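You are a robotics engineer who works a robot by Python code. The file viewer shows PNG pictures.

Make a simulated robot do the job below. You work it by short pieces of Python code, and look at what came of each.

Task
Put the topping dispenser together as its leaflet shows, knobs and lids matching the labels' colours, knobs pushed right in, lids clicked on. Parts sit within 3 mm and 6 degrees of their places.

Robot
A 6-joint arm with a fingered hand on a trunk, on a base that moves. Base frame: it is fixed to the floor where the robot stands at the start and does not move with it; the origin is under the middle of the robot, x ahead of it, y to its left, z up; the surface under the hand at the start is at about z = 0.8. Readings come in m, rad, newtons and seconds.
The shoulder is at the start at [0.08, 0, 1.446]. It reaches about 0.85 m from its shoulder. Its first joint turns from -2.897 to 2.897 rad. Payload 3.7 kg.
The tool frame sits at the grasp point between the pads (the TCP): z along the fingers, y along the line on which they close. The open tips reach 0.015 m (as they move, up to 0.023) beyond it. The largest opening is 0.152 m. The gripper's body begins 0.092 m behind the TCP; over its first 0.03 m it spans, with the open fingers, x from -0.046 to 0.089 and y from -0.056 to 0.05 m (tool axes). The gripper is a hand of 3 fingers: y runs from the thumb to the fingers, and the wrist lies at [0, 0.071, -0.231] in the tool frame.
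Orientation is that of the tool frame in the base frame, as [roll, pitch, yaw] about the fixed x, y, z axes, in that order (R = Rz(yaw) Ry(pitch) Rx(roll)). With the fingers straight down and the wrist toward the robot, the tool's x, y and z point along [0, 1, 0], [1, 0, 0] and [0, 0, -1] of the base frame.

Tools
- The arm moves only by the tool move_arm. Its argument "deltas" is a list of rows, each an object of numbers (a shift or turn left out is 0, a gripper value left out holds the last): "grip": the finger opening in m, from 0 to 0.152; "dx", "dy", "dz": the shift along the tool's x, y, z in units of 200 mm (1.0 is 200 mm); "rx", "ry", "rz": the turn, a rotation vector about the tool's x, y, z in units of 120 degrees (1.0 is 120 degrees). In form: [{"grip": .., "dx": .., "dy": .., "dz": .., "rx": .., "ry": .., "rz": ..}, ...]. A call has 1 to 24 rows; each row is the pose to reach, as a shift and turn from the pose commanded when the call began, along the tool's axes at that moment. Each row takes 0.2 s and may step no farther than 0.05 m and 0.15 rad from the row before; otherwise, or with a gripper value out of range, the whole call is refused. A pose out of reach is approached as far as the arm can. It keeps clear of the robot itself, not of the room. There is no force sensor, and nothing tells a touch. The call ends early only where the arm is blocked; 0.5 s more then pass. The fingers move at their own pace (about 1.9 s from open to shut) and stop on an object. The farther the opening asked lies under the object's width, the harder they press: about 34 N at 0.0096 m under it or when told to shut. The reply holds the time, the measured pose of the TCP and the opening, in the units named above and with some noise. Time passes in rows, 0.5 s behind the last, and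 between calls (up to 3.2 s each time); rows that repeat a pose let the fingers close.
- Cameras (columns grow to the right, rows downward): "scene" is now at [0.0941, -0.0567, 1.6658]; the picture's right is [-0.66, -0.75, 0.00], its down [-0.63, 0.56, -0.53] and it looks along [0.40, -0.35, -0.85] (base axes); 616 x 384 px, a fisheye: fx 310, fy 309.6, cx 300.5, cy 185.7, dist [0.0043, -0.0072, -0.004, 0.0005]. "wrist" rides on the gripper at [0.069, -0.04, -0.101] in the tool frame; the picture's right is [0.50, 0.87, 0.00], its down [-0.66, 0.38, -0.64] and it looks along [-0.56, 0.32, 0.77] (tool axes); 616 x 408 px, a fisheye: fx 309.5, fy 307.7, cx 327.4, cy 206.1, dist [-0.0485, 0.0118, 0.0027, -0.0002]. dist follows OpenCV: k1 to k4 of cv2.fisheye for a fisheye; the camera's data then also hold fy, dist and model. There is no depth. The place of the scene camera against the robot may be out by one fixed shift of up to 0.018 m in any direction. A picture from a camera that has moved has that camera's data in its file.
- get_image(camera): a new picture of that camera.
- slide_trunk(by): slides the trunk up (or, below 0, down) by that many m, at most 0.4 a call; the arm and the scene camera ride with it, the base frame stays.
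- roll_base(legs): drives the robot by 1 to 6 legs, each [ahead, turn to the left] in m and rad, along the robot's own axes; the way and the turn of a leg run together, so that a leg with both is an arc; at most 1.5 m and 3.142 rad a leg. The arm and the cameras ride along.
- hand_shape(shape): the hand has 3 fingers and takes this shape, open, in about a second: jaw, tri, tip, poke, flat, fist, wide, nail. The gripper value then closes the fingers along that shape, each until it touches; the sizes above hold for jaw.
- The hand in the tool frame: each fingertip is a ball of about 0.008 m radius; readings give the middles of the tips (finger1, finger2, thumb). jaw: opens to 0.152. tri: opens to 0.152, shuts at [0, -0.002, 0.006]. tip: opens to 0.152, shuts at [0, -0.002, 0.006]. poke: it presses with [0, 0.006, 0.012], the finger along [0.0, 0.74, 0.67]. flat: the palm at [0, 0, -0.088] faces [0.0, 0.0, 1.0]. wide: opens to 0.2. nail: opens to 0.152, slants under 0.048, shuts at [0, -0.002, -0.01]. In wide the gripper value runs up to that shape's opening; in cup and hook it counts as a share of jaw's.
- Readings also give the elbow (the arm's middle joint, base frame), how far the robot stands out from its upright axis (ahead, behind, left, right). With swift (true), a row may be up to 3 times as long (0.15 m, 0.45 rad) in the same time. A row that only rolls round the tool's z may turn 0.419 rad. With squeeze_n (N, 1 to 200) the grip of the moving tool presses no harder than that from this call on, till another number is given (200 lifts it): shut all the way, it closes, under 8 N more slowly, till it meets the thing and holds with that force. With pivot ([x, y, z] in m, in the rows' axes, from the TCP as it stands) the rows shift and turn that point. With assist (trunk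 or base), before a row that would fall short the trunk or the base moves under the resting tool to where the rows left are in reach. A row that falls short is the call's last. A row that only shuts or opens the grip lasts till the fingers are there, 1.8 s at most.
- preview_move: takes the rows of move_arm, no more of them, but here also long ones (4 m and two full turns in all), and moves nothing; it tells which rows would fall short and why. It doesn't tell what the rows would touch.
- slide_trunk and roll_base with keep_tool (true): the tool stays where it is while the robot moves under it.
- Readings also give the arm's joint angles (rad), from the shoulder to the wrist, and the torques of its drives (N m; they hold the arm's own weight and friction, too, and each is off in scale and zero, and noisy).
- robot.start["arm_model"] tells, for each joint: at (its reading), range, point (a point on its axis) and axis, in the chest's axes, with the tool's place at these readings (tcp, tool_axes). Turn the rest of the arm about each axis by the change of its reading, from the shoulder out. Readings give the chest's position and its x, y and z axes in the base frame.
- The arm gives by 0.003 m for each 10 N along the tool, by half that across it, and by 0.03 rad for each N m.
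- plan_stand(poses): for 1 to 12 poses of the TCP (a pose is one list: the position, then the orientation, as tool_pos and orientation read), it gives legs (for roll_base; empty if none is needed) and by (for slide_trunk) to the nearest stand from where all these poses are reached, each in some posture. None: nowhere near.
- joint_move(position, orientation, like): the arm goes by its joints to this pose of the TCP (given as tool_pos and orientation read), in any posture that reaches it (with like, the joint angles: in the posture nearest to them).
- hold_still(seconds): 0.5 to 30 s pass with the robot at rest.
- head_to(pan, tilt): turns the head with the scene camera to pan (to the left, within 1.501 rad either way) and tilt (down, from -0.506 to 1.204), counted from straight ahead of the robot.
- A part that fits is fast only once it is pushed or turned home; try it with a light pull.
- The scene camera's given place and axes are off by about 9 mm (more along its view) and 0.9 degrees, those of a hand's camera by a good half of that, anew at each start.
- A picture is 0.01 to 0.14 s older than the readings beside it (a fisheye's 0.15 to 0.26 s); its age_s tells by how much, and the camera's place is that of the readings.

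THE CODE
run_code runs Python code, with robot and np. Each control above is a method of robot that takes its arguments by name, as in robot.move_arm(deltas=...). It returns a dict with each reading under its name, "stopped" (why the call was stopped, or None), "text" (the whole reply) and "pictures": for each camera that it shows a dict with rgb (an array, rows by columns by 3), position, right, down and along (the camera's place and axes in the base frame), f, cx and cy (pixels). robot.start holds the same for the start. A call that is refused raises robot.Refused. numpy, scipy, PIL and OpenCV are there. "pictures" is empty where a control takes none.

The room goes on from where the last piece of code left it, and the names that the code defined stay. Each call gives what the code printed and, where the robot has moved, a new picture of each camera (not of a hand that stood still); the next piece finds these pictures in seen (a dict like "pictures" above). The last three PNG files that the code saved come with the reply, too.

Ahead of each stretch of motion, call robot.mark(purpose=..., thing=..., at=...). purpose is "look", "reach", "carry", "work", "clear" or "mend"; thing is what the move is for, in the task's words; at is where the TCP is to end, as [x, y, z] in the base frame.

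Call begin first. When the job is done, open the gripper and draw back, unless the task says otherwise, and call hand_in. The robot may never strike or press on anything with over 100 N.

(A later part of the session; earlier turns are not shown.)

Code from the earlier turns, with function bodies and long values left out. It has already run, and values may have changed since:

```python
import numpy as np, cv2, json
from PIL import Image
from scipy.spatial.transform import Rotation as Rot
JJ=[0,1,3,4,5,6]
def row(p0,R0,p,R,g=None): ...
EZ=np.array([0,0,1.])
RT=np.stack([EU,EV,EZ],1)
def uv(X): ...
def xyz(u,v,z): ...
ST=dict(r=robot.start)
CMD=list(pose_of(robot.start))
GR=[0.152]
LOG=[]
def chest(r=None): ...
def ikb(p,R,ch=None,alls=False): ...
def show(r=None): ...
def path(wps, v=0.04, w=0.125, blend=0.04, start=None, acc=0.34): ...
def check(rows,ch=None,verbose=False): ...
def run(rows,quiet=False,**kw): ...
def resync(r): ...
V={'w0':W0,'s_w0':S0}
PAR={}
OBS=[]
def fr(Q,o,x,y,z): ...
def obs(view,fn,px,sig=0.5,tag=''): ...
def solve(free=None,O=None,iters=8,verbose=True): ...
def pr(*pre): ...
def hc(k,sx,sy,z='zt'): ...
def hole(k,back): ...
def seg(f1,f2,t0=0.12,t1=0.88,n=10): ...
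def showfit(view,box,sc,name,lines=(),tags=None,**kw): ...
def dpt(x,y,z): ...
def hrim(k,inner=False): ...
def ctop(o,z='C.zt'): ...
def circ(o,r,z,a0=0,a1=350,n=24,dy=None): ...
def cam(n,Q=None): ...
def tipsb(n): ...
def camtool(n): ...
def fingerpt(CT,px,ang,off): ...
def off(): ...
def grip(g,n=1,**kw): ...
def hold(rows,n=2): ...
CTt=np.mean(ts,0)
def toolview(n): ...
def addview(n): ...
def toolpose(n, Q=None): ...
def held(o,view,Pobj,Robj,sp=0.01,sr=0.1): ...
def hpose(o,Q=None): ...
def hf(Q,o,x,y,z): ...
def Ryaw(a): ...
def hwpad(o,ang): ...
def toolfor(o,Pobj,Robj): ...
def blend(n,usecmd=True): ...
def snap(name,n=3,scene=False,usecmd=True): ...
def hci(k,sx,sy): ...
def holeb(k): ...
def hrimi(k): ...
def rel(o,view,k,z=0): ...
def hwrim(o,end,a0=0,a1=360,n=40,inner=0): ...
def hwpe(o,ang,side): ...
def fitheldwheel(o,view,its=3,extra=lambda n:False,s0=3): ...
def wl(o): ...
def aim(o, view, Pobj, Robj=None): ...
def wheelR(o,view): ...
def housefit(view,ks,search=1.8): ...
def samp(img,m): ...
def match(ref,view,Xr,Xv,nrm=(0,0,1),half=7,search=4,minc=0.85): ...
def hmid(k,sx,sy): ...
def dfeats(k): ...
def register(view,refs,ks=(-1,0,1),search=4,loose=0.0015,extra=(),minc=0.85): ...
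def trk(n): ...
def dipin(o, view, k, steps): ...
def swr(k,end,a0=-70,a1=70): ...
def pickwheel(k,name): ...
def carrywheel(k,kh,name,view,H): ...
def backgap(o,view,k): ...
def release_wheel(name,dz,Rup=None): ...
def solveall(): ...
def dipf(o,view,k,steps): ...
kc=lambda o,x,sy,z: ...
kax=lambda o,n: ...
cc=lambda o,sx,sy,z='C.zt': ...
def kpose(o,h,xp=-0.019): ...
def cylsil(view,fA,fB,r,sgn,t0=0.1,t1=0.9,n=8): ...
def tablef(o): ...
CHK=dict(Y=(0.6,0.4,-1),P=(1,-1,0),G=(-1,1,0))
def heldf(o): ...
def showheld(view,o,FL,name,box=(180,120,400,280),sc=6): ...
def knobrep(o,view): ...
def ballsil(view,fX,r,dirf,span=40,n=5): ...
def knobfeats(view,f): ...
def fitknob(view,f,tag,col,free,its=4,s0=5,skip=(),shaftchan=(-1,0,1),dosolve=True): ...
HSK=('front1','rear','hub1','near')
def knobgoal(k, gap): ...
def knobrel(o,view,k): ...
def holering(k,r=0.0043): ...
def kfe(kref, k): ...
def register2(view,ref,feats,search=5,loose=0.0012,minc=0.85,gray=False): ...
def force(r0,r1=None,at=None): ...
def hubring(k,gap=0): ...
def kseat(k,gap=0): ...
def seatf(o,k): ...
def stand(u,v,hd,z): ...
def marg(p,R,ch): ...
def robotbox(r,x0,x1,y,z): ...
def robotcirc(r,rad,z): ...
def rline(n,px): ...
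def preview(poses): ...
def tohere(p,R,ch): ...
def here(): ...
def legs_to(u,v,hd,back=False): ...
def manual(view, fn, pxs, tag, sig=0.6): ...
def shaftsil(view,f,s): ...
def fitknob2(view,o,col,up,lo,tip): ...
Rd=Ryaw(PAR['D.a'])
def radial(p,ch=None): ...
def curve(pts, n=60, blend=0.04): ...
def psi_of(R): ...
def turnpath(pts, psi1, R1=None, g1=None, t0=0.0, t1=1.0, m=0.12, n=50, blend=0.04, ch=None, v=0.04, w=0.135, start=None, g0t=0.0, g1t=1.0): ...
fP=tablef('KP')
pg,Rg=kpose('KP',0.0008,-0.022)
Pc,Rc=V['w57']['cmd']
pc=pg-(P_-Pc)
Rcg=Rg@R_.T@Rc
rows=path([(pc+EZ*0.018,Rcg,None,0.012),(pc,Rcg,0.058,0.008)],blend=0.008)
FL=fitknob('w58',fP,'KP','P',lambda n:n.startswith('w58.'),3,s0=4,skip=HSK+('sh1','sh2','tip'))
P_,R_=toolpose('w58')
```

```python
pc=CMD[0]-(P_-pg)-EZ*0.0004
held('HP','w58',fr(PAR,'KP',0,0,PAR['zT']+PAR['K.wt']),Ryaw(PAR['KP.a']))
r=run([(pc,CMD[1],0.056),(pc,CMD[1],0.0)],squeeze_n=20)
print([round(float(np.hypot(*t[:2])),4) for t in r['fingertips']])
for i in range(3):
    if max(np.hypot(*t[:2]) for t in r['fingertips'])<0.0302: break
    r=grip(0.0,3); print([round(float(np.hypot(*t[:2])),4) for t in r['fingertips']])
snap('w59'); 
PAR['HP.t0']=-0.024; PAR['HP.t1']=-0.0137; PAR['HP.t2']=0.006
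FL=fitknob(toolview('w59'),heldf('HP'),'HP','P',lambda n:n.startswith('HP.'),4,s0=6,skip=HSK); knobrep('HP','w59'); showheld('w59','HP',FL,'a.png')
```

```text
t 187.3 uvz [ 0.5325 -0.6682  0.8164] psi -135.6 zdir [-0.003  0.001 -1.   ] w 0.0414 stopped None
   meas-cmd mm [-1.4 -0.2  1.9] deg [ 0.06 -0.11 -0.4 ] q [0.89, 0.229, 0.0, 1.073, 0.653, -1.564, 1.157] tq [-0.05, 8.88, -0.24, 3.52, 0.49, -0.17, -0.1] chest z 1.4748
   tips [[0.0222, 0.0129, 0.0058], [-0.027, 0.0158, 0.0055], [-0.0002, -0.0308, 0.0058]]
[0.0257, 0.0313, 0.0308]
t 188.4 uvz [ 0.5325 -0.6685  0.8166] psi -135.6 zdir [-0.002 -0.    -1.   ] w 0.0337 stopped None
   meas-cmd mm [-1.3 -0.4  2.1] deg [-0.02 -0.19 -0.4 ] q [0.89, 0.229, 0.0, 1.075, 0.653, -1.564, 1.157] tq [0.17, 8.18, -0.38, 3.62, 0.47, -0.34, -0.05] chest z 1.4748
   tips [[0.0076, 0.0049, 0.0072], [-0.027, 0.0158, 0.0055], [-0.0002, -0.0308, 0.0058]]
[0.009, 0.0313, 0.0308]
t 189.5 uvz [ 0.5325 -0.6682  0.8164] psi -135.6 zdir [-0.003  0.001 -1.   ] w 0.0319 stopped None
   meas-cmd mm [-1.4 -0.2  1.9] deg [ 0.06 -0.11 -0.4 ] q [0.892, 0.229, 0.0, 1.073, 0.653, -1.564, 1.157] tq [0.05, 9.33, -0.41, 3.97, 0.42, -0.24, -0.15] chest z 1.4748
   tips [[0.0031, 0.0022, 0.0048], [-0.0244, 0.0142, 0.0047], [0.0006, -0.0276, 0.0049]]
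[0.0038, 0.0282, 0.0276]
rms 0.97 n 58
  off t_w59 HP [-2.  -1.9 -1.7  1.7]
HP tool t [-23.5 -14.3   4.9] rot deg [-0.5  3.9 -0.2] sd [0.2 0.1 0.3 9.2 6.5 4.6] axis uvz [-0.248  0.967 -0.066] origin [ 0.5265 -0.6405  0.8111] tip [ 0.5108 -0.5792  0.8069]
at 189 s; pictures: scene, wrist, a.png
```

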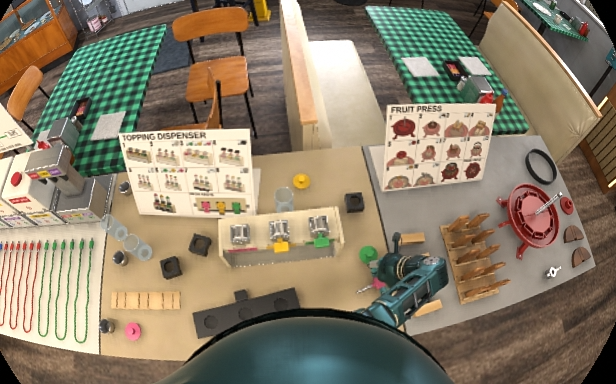

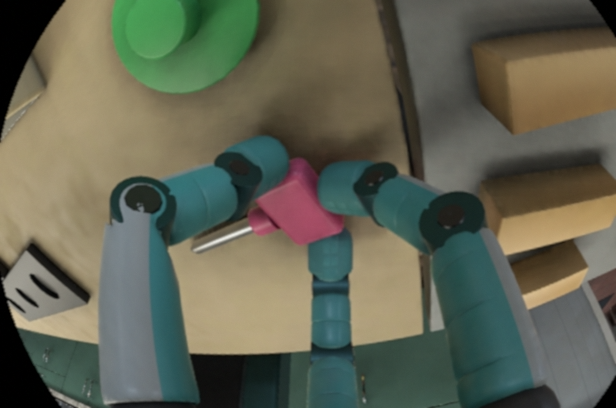

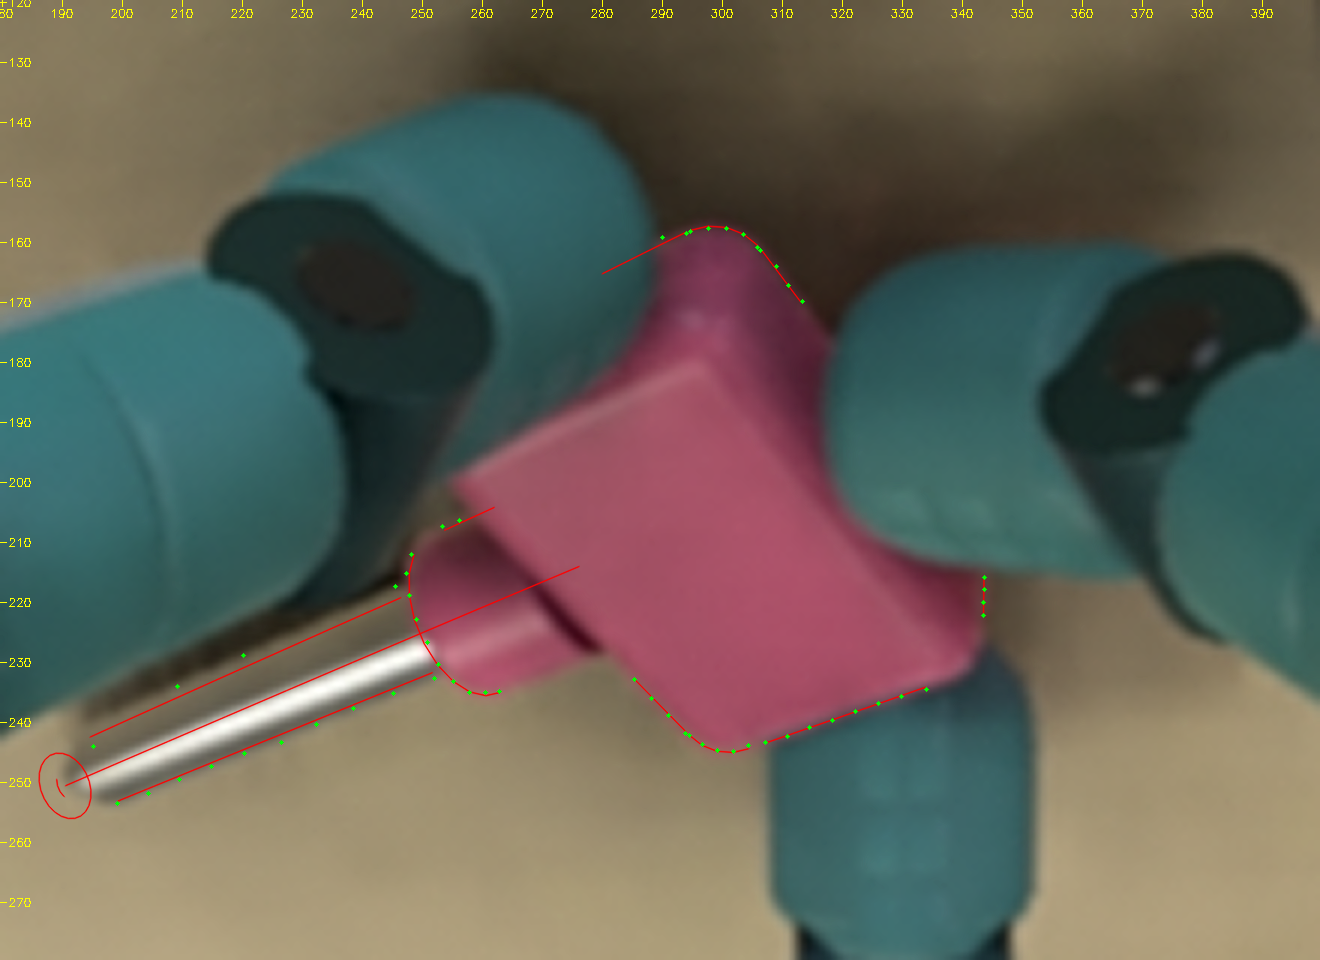

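```python
tgt,Rk=toolfor('HP',knobgoal(1,0.012),Ryaw(PAR['D.a'])); print(uv(tgt),psi_of(Rk),marg(tgt,Rk,chest()))
p0=CMD[0].copy()
rows1=path([(p0+EZ*0.035,None,None,0.016)])
st=rows1[-1]
rows=turnpath([p0+EZ*0.07,xyz(0.51,-0.60,0.90),xyz(0.515,-0.42,0.915),xyz(0.53,-0.30,0.945),tgt],psi_of(Rk),Rk,t0=0.0,t1=0.75,start=st,m=0.06,n=60)
check(rows1+rows)
t_,Rh_=hpose('HP')
for p_,R_,g_ in rows[::3]: print(uv(p_),round(psi_of(R_)),np.round(RT.T@R_[:,2],2),'cam',uv(p_+R_@CTt),'tip',uv(p_+R_@(t_+Rh_[:,0]*0.0634)),'wr',uv(p_+R_@[0,0.071,-0.231]))
```

```text
[ 0.5565 -0.2779  0.9454] 119.58744897751626 0.09
psi -135.2 -> 119.6 max tilt 27.8
rows 46 min margin 0.09 max joint step 0.15 lowest elbow 1.13 end q [-1.02 -0.12  1.98 -0.76 -1.92 -1.53]
[ 0.5339 -0.668   0.8518] -134 [-0. -0. -1.] cam [ 0.6112 -0.6877  0.9523] tip [ 0.5095 -0.5806  0.8423] wr [ 0.485  -0.7182  1.0831]
[ 0.5334 -0.6666  0.8739] -118 [ 0.08 -0.11 -0.99] cam [ 0.6047 -0.6538  0.9798] tip [ 0.4871 -0.5909  0.8528] wr [ 0.4813 -0.7048  1.1068]
[ 0.5277 -0.6504  0.8875] -102 [ 0.24 -0.29 -0.93] cam [ 0.5781 -0.5939  0.9911] tip [ 0.4652 -0.5988  0.8457] wr [ 0.4586 -0.6512  1.119 ]
[ 0.5186 -0.6239  0.8945] -81 [ 0.3  -0.33 -0.9 ] cam [ 0.5485 -0.5376  0.9846] tip [ 0.4406 -0.6047  0.8513] wr [ 0.461  -0.6117  1.1289]
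[ 0.5127 -0.5953  0.8994] -56 [ 0.34 -0.34 -0.88] cam [ 0.5152 -0.4918  0.9752] tip [ 0.4304 -0.611   0.8634] wr [ 0.47   -0.5698  1.1359]
[ 0.511  -0.5657  0.9028] -30 [ 0.36 -0.3  -0.88] cam [ 0.4821 -0.4594  0.9686] tip [ 0.4373 -0.6138  0.8788] wr [ 0.4822 -0.5278  1.1398]
[ 0.5118 -0.5359  0.9053] -6 [ 0.37 -0.25 -0.89] cam [ 0.4511 -0.4404  0.9657] tip [ 0.4593 -0.6096  0.8937] wr [ 0.4899 -0.4842  1.1404]
[ 0.5126 -0.5063  0.9078] 18 [ 0.37 -0.19 -0.91] cam [ 0.4255 -0.4336  0.9677] tip [ 0.4906 -0.5948  0.907 ] wr [ 0.4908 -0.442   1.1397]
[ 0.5134 -0.4771  0.9102] 40 [ 0.34 -0.12 -0.93] cam [ 0.4109 -0.4366  0.9759] tip [ 0.526  -0.5673  0.9161] wr [ 0.4892 -0.4057  1.1398]
[ 0.5143 -0.4489  0.9127] 61 [ 0.25 -0.04 -0.97] cam [ 0.4121 -0.4444  0.9902] tip [ 0.5598 -0.5277  0.9186] wr [ 0.4913 -0.3768  1.1422]
[ 0.5159 -0.4212  0.9164] 82 [ 0.14 -0.   -0.99] cam [ 0.4287 -0.4505  1.0059] tip [ 0.5877 -0.4775  0.9172] wr [ 0.4936 -0.3508  1.1465]
[ 0.5185 -0.3931  0.9219] 105 [ 0.07  0.01 -1.  ] cam [ 0.4542 -0.4495  1.0175] tip [ 0.6063 -0.4177  0.9187] wr [ 0.4839 -0.3267  1.1517]
[ 0.5271 -0.3261  0.9384] 120 [ 0.07  0.01 -1.  ] cam [ 0.4794 -0.3955  1.0352] tip [ 0.6183 -0.3273  0.9354] wr [ 0.4763 -0.2668  1.1671]
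[ 0.5565 -0.2779  0.9454] 120 [ 0.07  0.01 -1.  ] cam [ 0.5088 -0.3472  1.0422] tip [ 0.6477 -0.2791  0.9424] wr [ 0.5057 -0.2186  1.1741]
at 189 s; pictures: none, as the robot has not moved
```

```python
robot.mark(purpose='carry',thing='pink knob',at=[float(x) for x in tgt])
rows=turnpath([p0+EZ*0.075,xyz(0.505,-0.60,0.90),xyz(0.50,-0.42,0.91),xyz(0.515,-0.29,0.935),tgt],psi_of(Rk),Rk,t0=0.06,t1=0.75,m=0.06,n=70)
assert check(rows)
rows=hold(rows,2); print(len(rows),[uv(x[0])[2] for x in rows[:6]])
r=run(rows[:23]); rr=[float(np.hypot(*t[:2])) for t in r['fingertips']]; print(rr)
assert min(rr[1:])>0.024
r=run(rows[23:])
snap('w60',usecmd=False)
FL=fitknob(toolview('w60'),heldf('HP'),'HP','P',lambda n:n.startswith('HP.'),3,s0=4,skip=HSK+('sh1','sh2','tip')); knobrep('HP','w60')
register2('w60','w31',kfe(0,1)); trk('w60'); knobrel('HP','w60',1)
im1=showfit('w60',(160,210,270,270),12,None,[holering(1),seg(hc(1,-1,-1),hc(1,-1,1),0,1),seg(hc(1,-1,1,'zd'),hc(1,-1,1),0,1)],sharp=0.4,gain=1.3)
im2=showfit('t_w60',(160,210,270,270),12,None,FL+[shaftsil('t_w60',heldf('HP'),s) for s in (1,-1)],sharp=0.4,gain=1.3)
Image.fromarray(np.vstack([im1,im2])).save('a.png')
```

```text
psi -135.2 -> 119.6 max tilt 26.0
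rows 41 min margin 0.06 max joint step 0.14 lowest elbow 1.13 end q [-1.02 -0.12  1.98 -0.76 -1.92 -1.53]
43 [np.float64(0.821), np.float64(0.8397), np.float64(0.852), np.float64(0.8604), np.float64(0.8683), np.float64(0.8762)]
t 194.4 uvz [ 0.4998 -0.5243  0.9061] psi 5.7 zdir [ 0.359 -0.231 -0.904] w 0.0319 stopped None
   meas-cmd mm [ -2.6 -19.8   0.8] deg [  2.69  -3.87 -14.6 ] q [0.171, -0.384, 0.0, 2.063, -0.368, -1.88, -0.436] tq [0.33, -0.24, -0.34, 4.18, -0.28, -0.01, 0.02] chest z 1.4748
   tips [[0.0021, 0.0004, 0.0039], [-0.0244, 0.0142, 0.0047], [0.0006, -0.0276, 0.0049]]
[0.0021377558326431947, 0.02823118842698621, 0.027606520968785617]
t 195.7 uvz [ 0.5061 -0.4947  0.9096] psi 29.3 zdir [ 0.33  -0.138 -0.934] w 0.0318 stopped None
   meas-cmd mm [ -50.4 -216.8  -35.8] deg [ 11.88 -17.94 -90.69] q [-0.052, -0.391, 0.0, 2.077, -0.503, -1.892, -0.665] tq [0.58, 0.16, -0.49, 4.62, -0.37, 0.05, 0.01] chest z 1.4748
   tips [[0.0021, 0.0004, 0.0039], [-0.0244, 0.0142, 0.0047], [0.0006, -0.0276, 0.0049]]
rms 0.96 n 44
HP tool t [-24.2 -14.2   5.3] rot deg [-2.3  5.4 -0.1] sd [0.3 0.1 0.3 8.9 7.5 4.5] axis uvz [-0.037 -0.999  0.035] origin [ 0.5059 -0.5223  0.9084] tip [ 0.5035 -0.5856  0.9106]
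rms 0.4 n 2
w60.t0=-0.4(1.2)  w60.r0=0.0(1.5)  w60.t1=-1.9(0.5)  w60.r1=0.1(1.5)  w60.t2=-0.4(0.5)  w60.r2=-0.5(1.5)
w60 true-cmd [ -50.16 -217.85  -35.92] [  206.8  -312.7 -1583.4]
tip from hole mm [-153.7 -309.5  -32.2] roll,pitch,yaw deg [ 11.7 -15.2 -90.7]
at 196 s; pictures: scene, wrist, a.png
```

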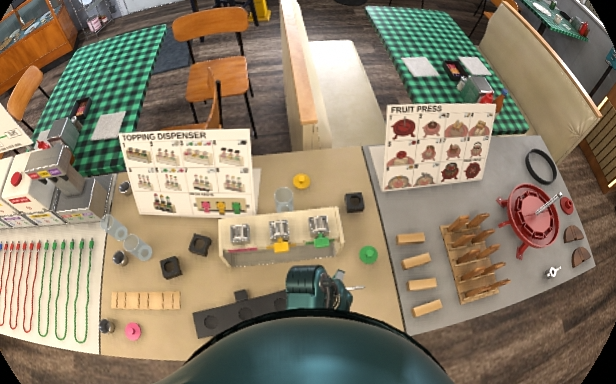

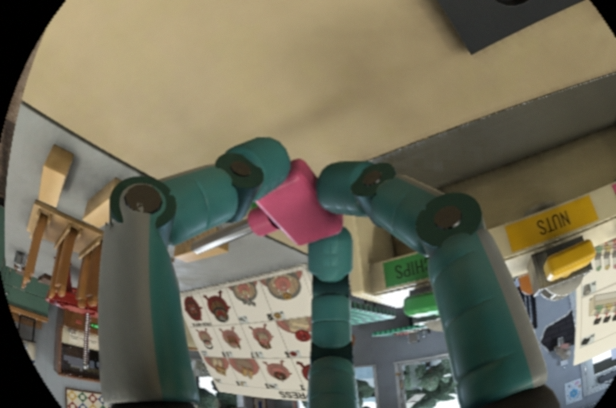

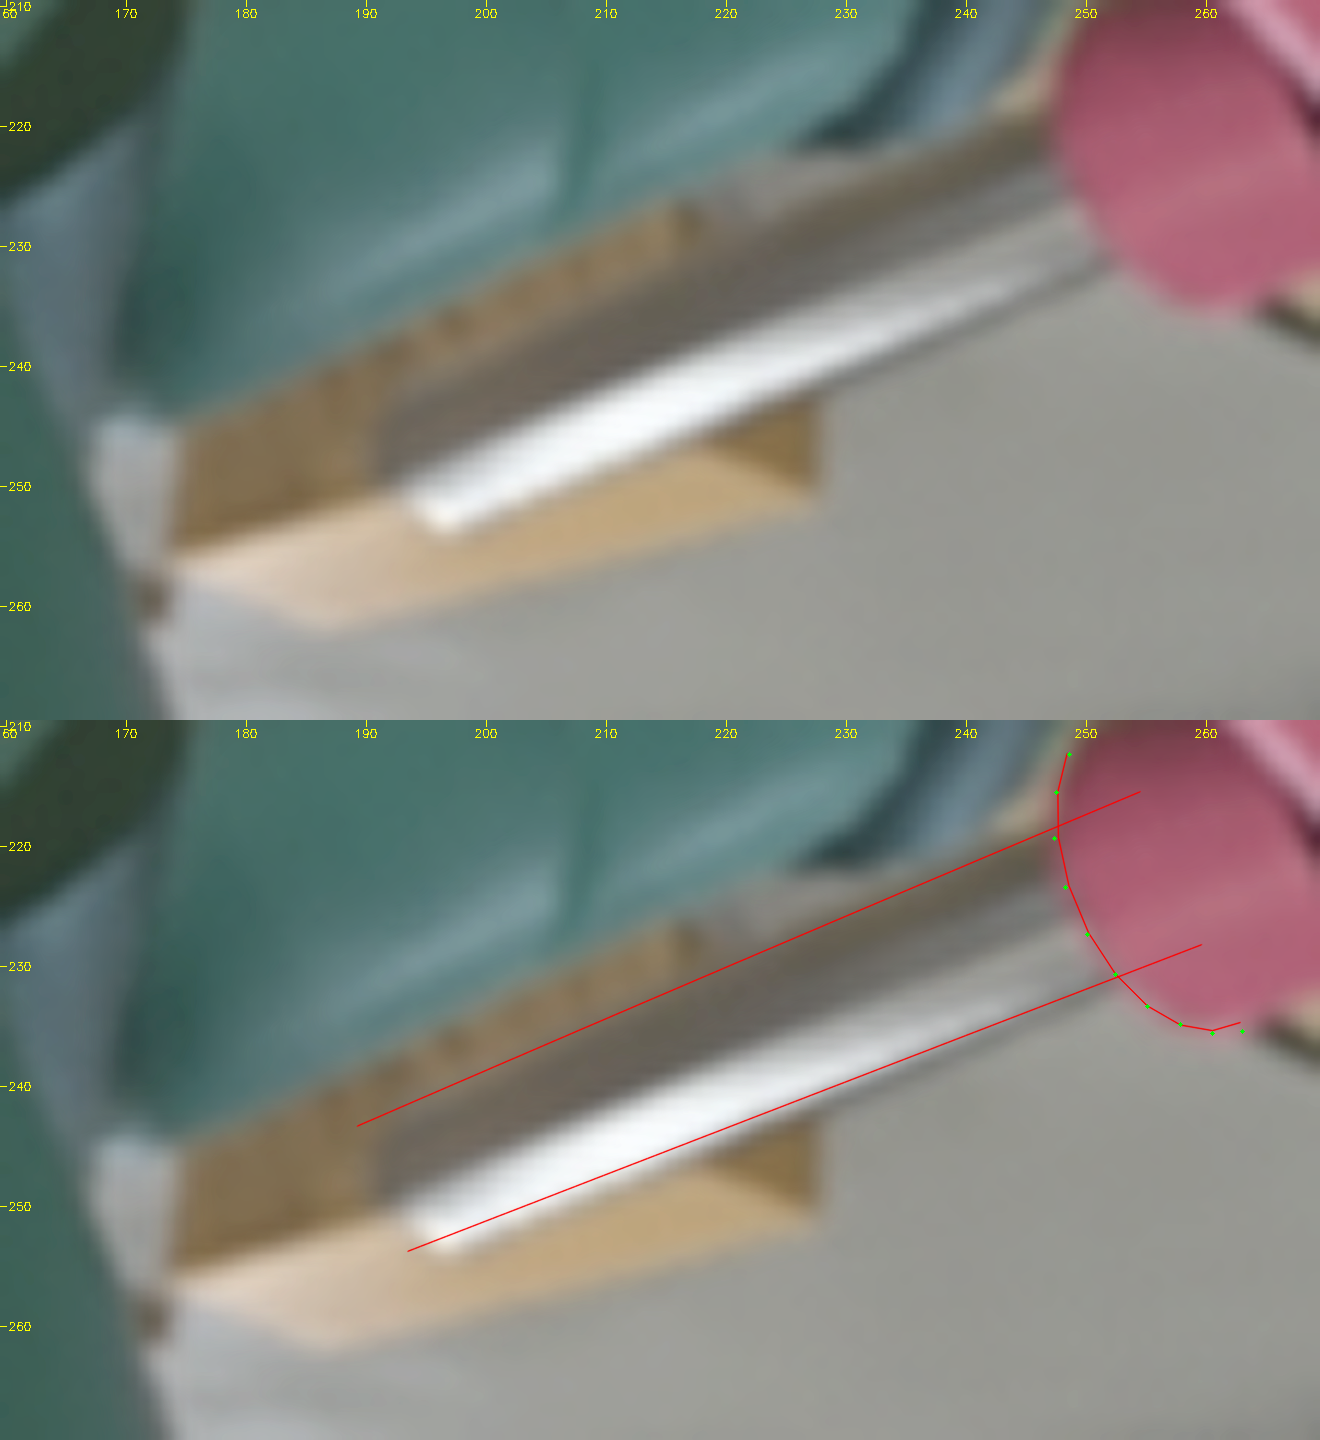

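```python
print(ST['r']['text']); print(LOG[-2][2]['text'])
for k_,(p_,R_,g_) in enumerate(rows[18:30]): print(k_+18,uv(p_),round(psi_of(R_),1),np.round(RT.T@R_[:,2],2))
```

```text
clock: 195.7
tool_pos: [0.3389, -0.6213, 0.9096]
orientation: [2.901, 0.278, 1.717]
width: 0.0318
shape: jaw
fingertips: [[0.0021, 0.0004, 0.0039], [-0.0244, 0.0142, 0.0047], [0.0006, -0.0276, 0.0049]]
joint angles: [-0.052, -0.391, 0.0, 2.077, -0.503, -1.892, -0.665]
joint torques: [0.58, 0.16, -0.49, 4.62, -0.37, 0.05, 0.01]
elbow: [0.1103, -0.4339, 1.1459]
out of reach, approached as far as the arm can: row 4 (row 4: the arm would meet the robot's body; short by 0.008 m and 0.105 rad)
joints allow a turn about the tool's z of: [0.524, 0.0]
trunk travel left (down, up): [-0.836, 0.004]
robot x, y, heading: [0.1307, -0.4402, -0.521]
stands out: [0.328, 0.268, 0.304, 0.304]
chest position: [0.1266, -0.4375, 1.4748]
chest axes: [[0.8656, -0.5007, -0.0001], [0.5007, 0.8656, 0.0], [0.0001, -0.0001, 1.0]]
head pan, tilt: [0.101, 1.051]
clock: 194.4
tool_pos: [0.3241, -0.6478, 0.9061]
orientation: [2.775, 0.251, 1.277]
width: 0.0319
shape: jaw
fingertips: [[0.0021, 0.0004, 0.0039], [-0.0244, 0.0142, 0.0047], [0.0006, -0.0276, 0.0049]]
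joint angles: [0.171, -0.384, 0.0, 2.063, -0.368, -1.88, -0.436]
joint torques: [0.33, -0.24, -0.34, 4.18, -0.28, -0.01, 0.02]
elbow: [0.1224, -0.4162, 1.1464]
out of reach, approached as far as the arm can: row 22 (row 22: the arm would meet the robot's body; short by 0.01 m and 0.14 rad)
joints allow a turn about the tool's z of: [3.491, 0.0]
trunk travel left (down, up): [-0.836, 0.004]
robot x, y, heading: [0.1307, -0.4402, -0.521]
stands out: [0.316, 0.268, 0.304, 0.304]
chest position: [0.1266, -0.4376, 1.4748]
chest axes: [[0.8656, -0.5007, -0.0002], [0.5007, 0.8656, 0.0], [0.0001, -0.0001, 1.0]]
head pan, tilt: [0.101, 1.051]
18 [ 0.5035 -0.5452  0.903 ] -9.8 [ 0.36 -0.27 -0.89]
19 [ 0.5032 -0.535   0.9036] -1.8 [ 0.36 -0.25 -0.9 ]
20 [ 0.5029 -0.5248  0.9042] 5.9 [ 0.36 -0.23 -0.9 ]
21 [ 0.5026 -0.5146  0.9047] 13.4 [ 0.36 -0.21 -0.91]
22 [ 0.5023 -0.5046  0.9053] 20.8 [ 0.35 -0.18 -0.92]
23 [ 0.5021 -0.4945  0.9059] 28.1 [ 0.34 -0.16 -0.93]
24 [ 0.5018 -0.4846  0.9064] 35.2 [ 0.32 -0.13 -0.94]
25 [ 0.5015 -0.4747  0.907 ] 42.3 [ 0.3  -0.11 -0.95]
26 [ 0.5012 -0.4649  0.9075] 49.4 [ 0.28 -0.08 -0.96]
27 [ 0.501  -0.4553  0.9081] 56.4 [ 0.25 -0.06 -0.97]
28 [ 0.5009 -0.4457  0.9088] 63.4 [ 0.21 -0.03 -0.98]
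29 [ 0.501  -0.4362  0.9096] 70.4 [ 0.17 -0.02 -0.98]
at 196 s; pictures: none, as the robot has not moved
```

```python
resync(ST['r'])
def run(rows,quiet=False,**kw):
    n=int(np.ceil(len(rows)/24))
    for ch in np.array_split(np.arange(len(rows)),n):
        rs=[row(CMD[0],CMD[1],*rows[i]) for i in ch]
        r=robot.move_arm(deltas=rs,**kw); ST['r']=r
        CMD[0],CMD[1]=np.array(rows[ch[-1]][0]),rows[ch[-1]][1]; GR[0]=rows[ch[-1]][2]
        LOG.append((CMD[0].copy(),CMD[1].copy(),{k:v for k,v in r.items() if k!='pictures'}))
        if r['stopped'] or 'out of reach' in r['text']:
            print('STOPPED',r['text']); resync(r); raise RuntimeError('stopped')
    if not quiet: show()
    return r
def pv(rows):
    idx=np.unique(np.round(np.linspace(0,len(rows)-1,min(24,len(rows)))).astype(int))
    r=robot.preview_move(deltas=[row(CMD[0],CMD[1],rows[i][0],rows[i][1]) for i in idx]); print('preview:',r['text'][:400]); return r
def qof(rows,ch=None):
    q=np.array(ST['r']['joint angles'],float); out=[]
    for p,R,g in rows:
        so=ikb(p,R,ch,True)
        if so: q=min(so,key=lambda s:np.abs(s[0]-q).sum())[0]
        out.append(q)
    return np.array(out)
tgt,Rk=toolfor('HP',knobgoal(1,0.012),Ryaw(PAR['D.a']))
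rows=turnpath([xyz(0.535,-0.47,0.905),xyz(0.535,-0.36,0.905),xyz(0.535,-0.30,0.915),xyz(0.545,-0.28,0.945),tgt],psi_of(Rk),Rk,t0=0.0,t1=0.8,m=0.06,n=60,blend=0.03)
check(rows); Q_=qof(rows); t_,Rh_=hpose('HP')
for (p_,R_,g_),q_ in zip(rows,Q_): print(uv(p_),round(psi_of(R_)),np.round(RT.T@R_[:,2],2),'tip',uv(p_+R_@(t_+Rh_[:,0]*0.0634)),np.round(q_[JJ],2))
pv(rows);
```

```text
psi 29.3 -> 119.5 max tilt 0.0
rows 17 min margin 0.09 max joint step 0.09 lowest elbow 1.13 end q [-1.01 -0.15  2.01 -0.75 -1.89 -1.5 ]
[ 0.5089 -0.4923  0.9092] 30 [ 0.33 -0.14 -0.94] tip [ 0.508  -0.5841  0.9102] [-0.07 -0.39  2.07 -0.51 -1.89 -0.67]
[ 0.5149 -0.4872  0.9082] 34 [ 0.32 -0.13 -0.94] tip [ 0.5194 -0.5788  0.9104] [-0.11 -0.37  2.05 -0.53 -1.9  -0.69]
[ 0.5242 -0.4788  0.9067] 39 [ 0.3  -0.12 -0.95] tip [ 0.5376 -0.5696  0.9105] [-0.18 -0.35  2.03 -0.56 -1.9  -0.73]
[ 0.5317 -0.4653  0.9055] 46 [ 0.29 -0.1  -0.95] tip [ 0.5561 -0.5537  0.9107] [-0.27 -0.33  2.01 -0.6  -1.91 -0.78]
[ 0.5346 -0.45    0.9051] 53 [ 0.27 -0.09 -0.96] tip [ 0.5698 -0.5346  0.9111] [-0.36 -0.32  2.   -0.63 -1.92 -0.83]
[ 0.535  -0.4343  0.905 ] 60 [ 0.25 -0.07 -0.97] tip [ 0.5805 -0.5138  0.9113] [-0.46 -0.32  1.99 -0.65 -1.92 -0.87]
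[ 0.535  -0.4187  0.905 ] 67 [ 0.23 -0.06 -0.97] tip [ 0.5901 -0.4919  0.9112] [-0.54 -0.32  1.99 -0.67 -1.92 -0.92]
[ 0.535 -0.403  0.905] 74 [ 0.21 -0.05 -0.98] tip [ 0.5989 -0.4687  0.9106] [-0.62 -0.31  1.98 -0.69 -1.92 -0.98]
[ 0.535  -0.3874  0.905 ] 81 [ 0.19 -0.03 -0.98] tip [ 0.6067 -0.4445  0.9096] [-0.7  -0.3   1.98 -0.7  -1.91 -1.04]
[ 0.535  -0.3717  0.9054] 89 [ 0.18 -0.02 -0.98] tip [ 0.6134 -0.4194  0.9089] [-0.77 -0.3   1.97 -0.72 -1.89 -1.1 ]
[ 0.535  -0.3561  0.9065] 96 [ 0.16 -0.   -0.99] tip [ 0.6188 -0.3935  0.9086] [-0.83 -0.29  1.97 -0.72 -1.87 -1.17]
[ 0.535  -0.3406  0.9083] 103 [ 0.14  0.01 -0.99] tip [ 0.6229 -0.3671  0.9089] [-0.89 -0.28  1.98 -0.73 -1.85 -1.24]
[ 0.535  -0.3251  0.9109] 110 [ 0.12  0.03 -0.99] tip [ 0.6256 -0.3403  0.9099] [-0.94 -0.27  1.98 -0.73 -1.82 -1.32]
[ 0.5356 -0.3094  0.9152] 118 [ 0.1   0.04 -0.99] tip [ 0.6273 -0.313   0.9128] [-0.98 -0.26  1.99 -0.73 -1.79 -1.41]
[ 0.5409 -0.2882  0.9326] 119 [ 0.09  0.04 -0.99] tip [ 0.6327 -0.289   0.93  ] [-1.03 -0.21  2.02 -0.74 -1.86 -1.45]
[ 0.55   -0.2794  0.9447] 119 [ 0.09  0.04 -0.99] tip [ 0.6417 -0.2802  0.9421] [-1.03 -0.17  2.03 -0.75 -1.89 -1.48]
[ 0.5559 -0.2783  0.945 ] 119 [ 0.09  0.04 -0.99] tip [ 0.6477 -0.2791  0.9424] [-1.01 -0.15  2.01 -0.75 -1.89 -1.5 ]
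preview: every row is in reach
fingertips at the last pose, as now bent (base frame): [[0.45, -0.428, 0.941], [0.472, -0.409, 0.943], [0.458, -0.455, 0.94]]
at 196 s; pictures: scene, wrist
```

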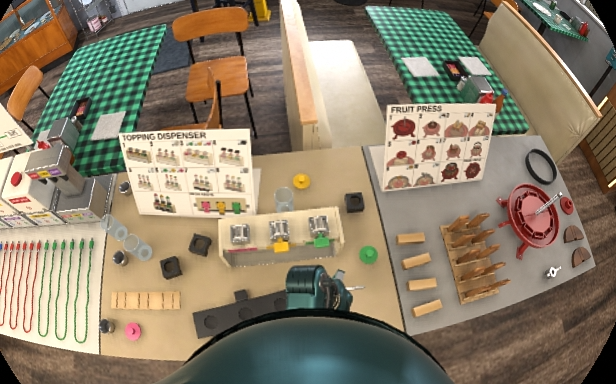

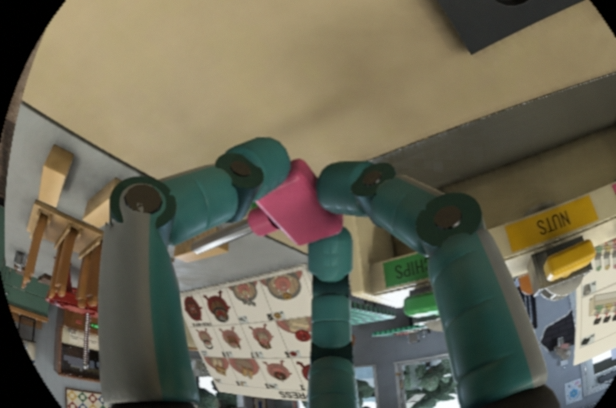

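```python
robot.mark(purpose='carry',thing='pink knob',at=[float(x) for x in tgt])
r=run(hold(rows,2))
snap('w61',usecmd=False)
FL=fitknob(toolview('w61'),heldf('HP'),'HP','P',lambda n:n.startswith('HP.'),3,s0=4,skip=HSK+('sh1','sh2','tip')); knobrep('HP','w61')
register2('w61','w31',kfe(0,1)); trk('w61'); knobrel('HP','w61',1)
im1=showfit('w61',(160,210,270,270),12,None,[holering(1),seg(hc(1,-1,-1),hc(1,-1,1),0,1),seg(hc(1,-1,1,'zd'),hc(1,-1,1),0,1)],sharp=0.4,gain=1.3)
im2=showfit('t_w61',(160,210,270,270),12,None,FL+[shaftsil('t_w61',heldf('HP'),s) for s in (1,-1)],sharp=0.4,gain=1.3)
Image.fromarray(np.vstack([im1,im2])).save('a.png')
```

```text
t 199.6 uvz [ 0.5584 -0.2773  0.944 ] psi 119.5 zdir [ 0.097  0.042 -0.994] w 0.0328 stopped None
   meas-cmd mm [ 2.5  1.  -1. ] deg [-0.09 -0.17  0.01] q [-1.014, -0.148, 0.0, 2.005, -0.75, -1.878, -1.491] tq [0.62, 4.08, -0.3, 4.28, -0.59, 0.15, -0.12] chest z 1.4748
   tips [[0.0029, 0.0013, 0.0045], [-0.0244, 0.0142, 0.0047], [0.0006, -0.0276, 0.0049]]
rms 0.63 n 44
HP tool t [-24.4 -14.5   5.2] rot deg [-0.7  5.   0. ] sd [0.3 0.1 0.3 9.  7.7 4.5] axis uvz [ 1.    -0.004  0.011] origin [ 0.587  -0.2774  0.9422] tip [ 0.6504 -0.2776  0.9429]
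rms 0.5 n 6
w61.t0=-0.7(0.5)  w61.r0=0.6(1.4)  w61.t1=-0.9(0.2)  w61.r1=-0.1(1.5)  w61.t2=-0.5(0.3)  w61.r2=-0.5(1.5)
w61 true-cmd [ 1.89  0.38 -0.85] [ 0.6 -3.5 -0. ]
tip from hole mm [-9.7  0.4  0. ] roll,pitch,yaw deg [ 1.6 -0.6  0.2]
at 200 s; pictures: scene, wrist, a.png
```

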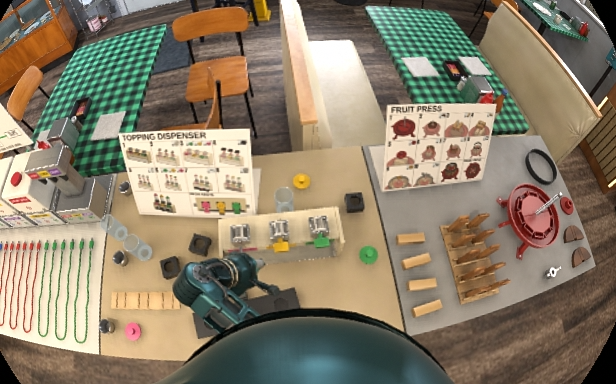

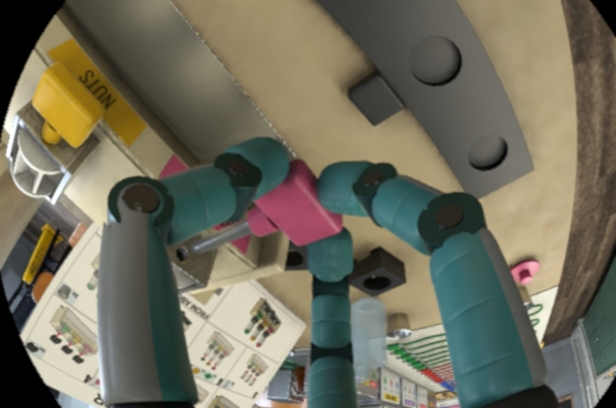

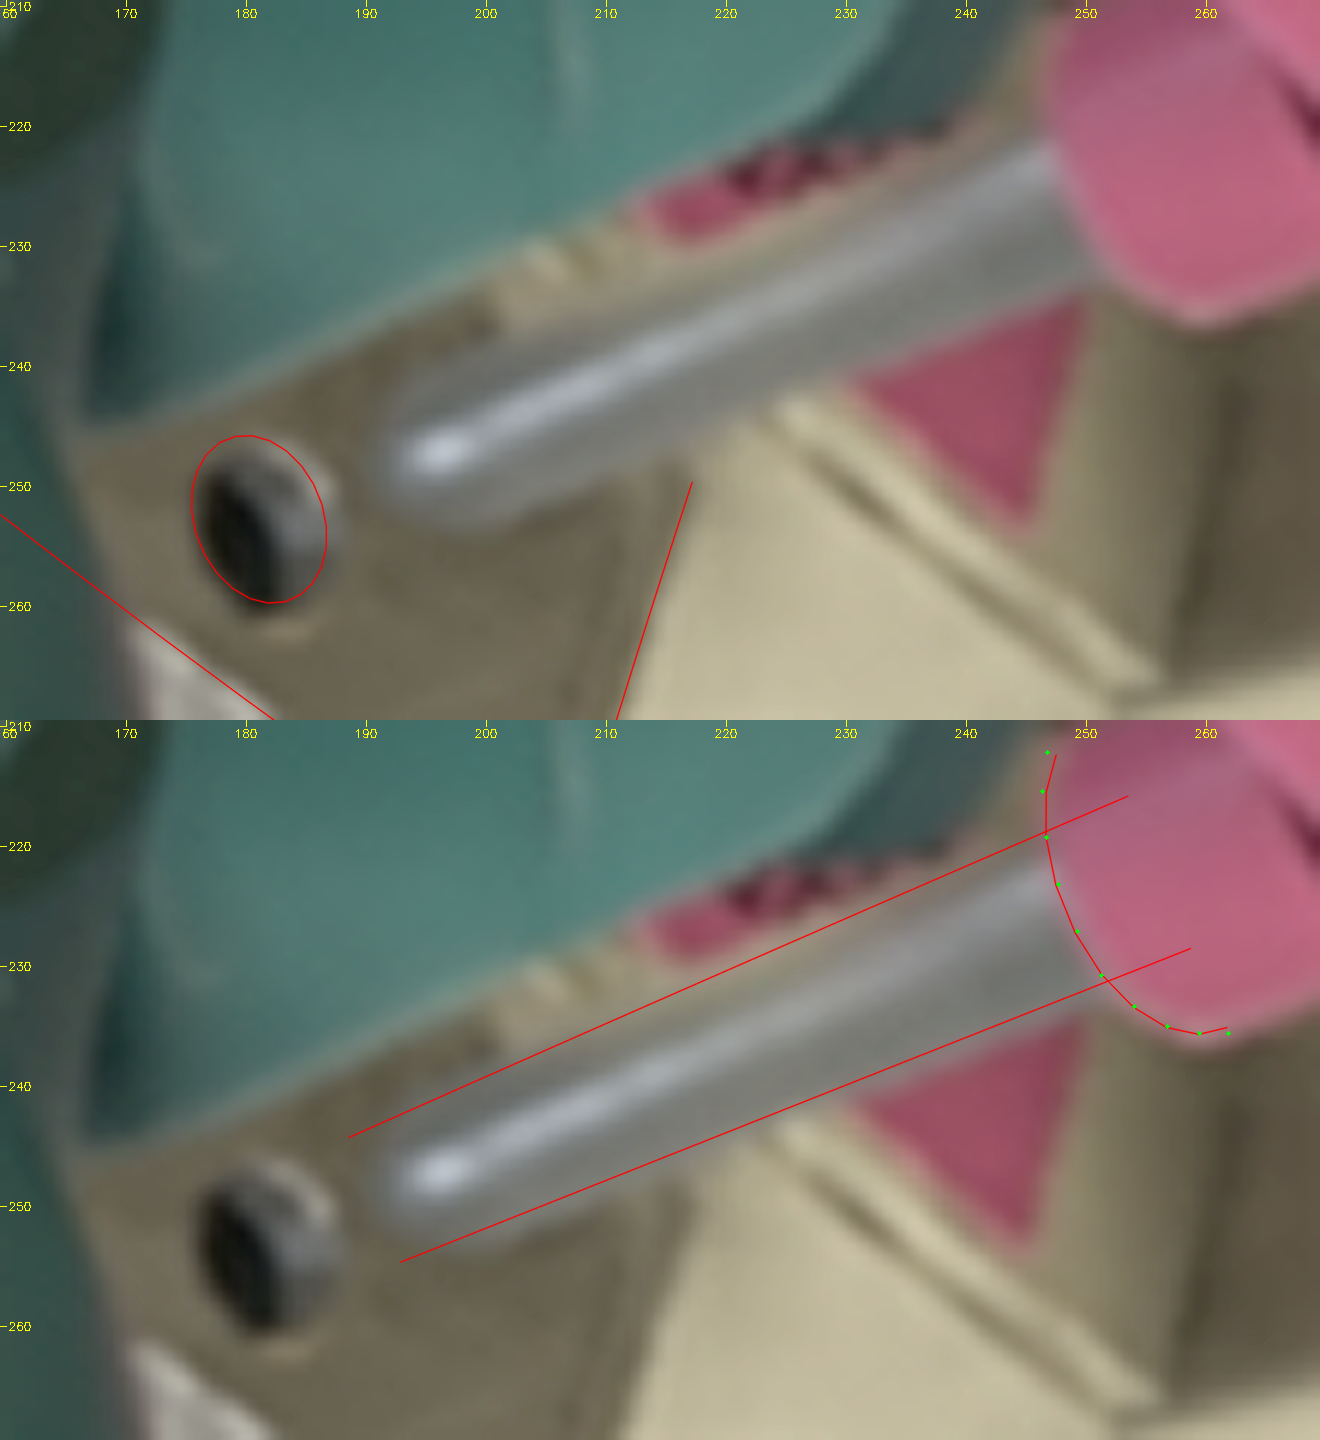

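```python
FL=fitknob2('t_w61','HP','P',[(196,240.2),(203,237.6),(219,230.6),(232,225.2)],[(200,253.8),(212,249.2),(232,241),(245,235.8)],(191.8,248.3))
obs('w61',hole(1,0),(181.8,253.5),0.3,'Dm'); solve(lambda n:n.startswith('w61.'),[o for o in OBS if o['view']=='w61'])
knobrep('HP','w61'); knobrel('HP','w61',1); trk('w61')
showheld('w61','HP',FL,'a.png',box=(170,150,360,270),sc=7)
P_,R_=aim('HP','w61',knobgoal(1,0.003),Ryaw(PAR['D.a'])); print((P_-CMD[0])@RT*1000,np.degrees(Rot.from_matrix(R_@CMD[1].T).as_rotvec())@RT)
```

```text
rms 1.01 n 54
  off t_w61 HP [1.7 1.9 1.6 1.6]
rms 0.86 n 8
HP tool t [-24.5 -14.5   5.2] rot deg [-0.7  5.   0.1] sd [0.2 0.1 0.3 8.5 5.7 3.9] axis uvz [ 1.    -0.002  0.01 ] origin [ 0.5871 -0.2785  0.9413] tip [ 0.6506 -0.2786  0.9419]
tip from hole mm [-9.2  0.5 -0.5] roll,pitch,yaw deg [ 1.7 -0.6  0.3]
w61 true-cmd [ 2.4   0.25 -1.25] [ 0.4 -3.4  0.2]
[6.18453504 0.07490394 1.37253488] [-1.65121742  0.58619001 -0.32373505]
at 200 s; pictures: a.png
```

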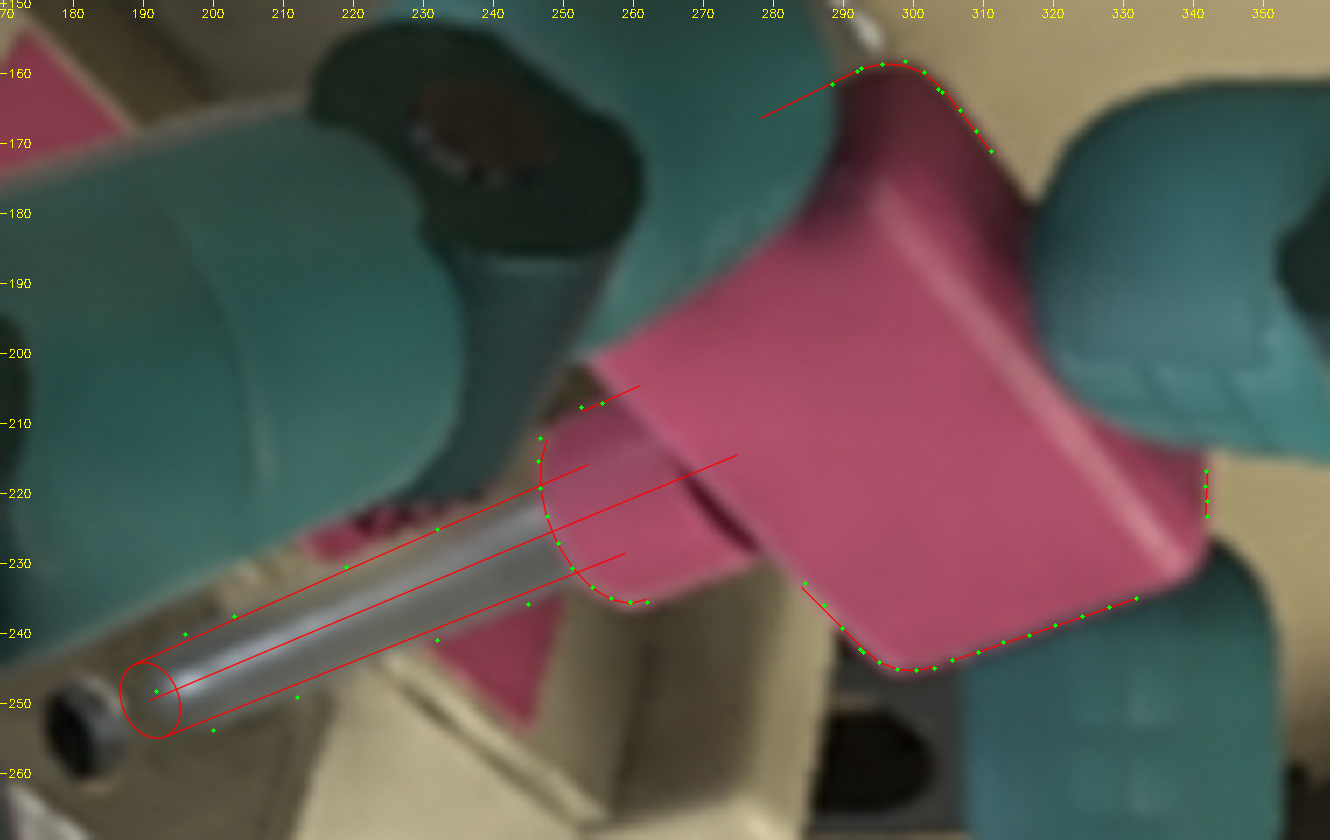

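```python
r0=ST['r']
robot.mark(purpose='work',thing='pink knob',at=[float(x) for x in P_+Rd[:,0]*0.056])
rows=path([(P_,R_,None,0.005),(P_+Rd[:,0]*0.014,R_,None,0.004)],blend=0.002)
r=run(hold(rows,2)); force(r0)
snap('w62',usecmd=False); toolview('w62')
register2('w62','w31',kfe(0,1)); trk('w62'); knobrel('HP','w62',1)
im1=showfit('w62',(160,190,290,290),8,None,[holering(1),seg(hc(1,-1,-1),hc(1,-1,1),0,1),seg(hc(1,-1,1,'zd'),hc(1,-1,1),0,1)],sharp=0.4,gain=1.3)
im2=showfit('t_w62',(160,150,355,270),5,None,FL,sharp=0.4,gain=1.3)
Image.fromarray(im1).save('a.png');Image.fromarray(im2).save('b.png')
```

```text
t 201.7 uvz [ 0.5769 -0.2777  0.9462] psi 119.6 zdir [ 0.086  0.014 -0.996] w 0.0328 stopped None
   meas-cmd mm [ 0.8  0.7 -0.2] deg [-0.03 -0.14  0.41] q [-0.974, -0.087, 0.0, 1.951, -0.768, -1.878, -1.548] tq [-0.23, 4.53, -0.46, 4.57, -0.59, 0.05, -0.08] chest z 1.4748
   tips [[0.0029, 0.0013, 0.0045], [-0.0244, 0.0142, 0.0047], [0.0006, -0.0276, 0.0049]]
force by the hand (u,v,z) N [-0.7  0.6  1.8]
rms 0.5 n 6
w62.t0=-0.9(0.4)  w62.r0=0.2(1.4)  w62.t1=-0.1(0.2)  w62.r1=-0.1(1.5)  w62.t2=-0.8(0.3)  w62.r2=-0.0(1.4)
w62 true-cmd [ 0.47  0.28 -0.43] [-1.3 -1.8  6. ]
tip from hole mm [9.1 0.5 0.7] roll,pitch,yaw deg [-0.1  0.1  0.3]
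at 202 s; pictures: scene, wrist, a.png, b.png
```

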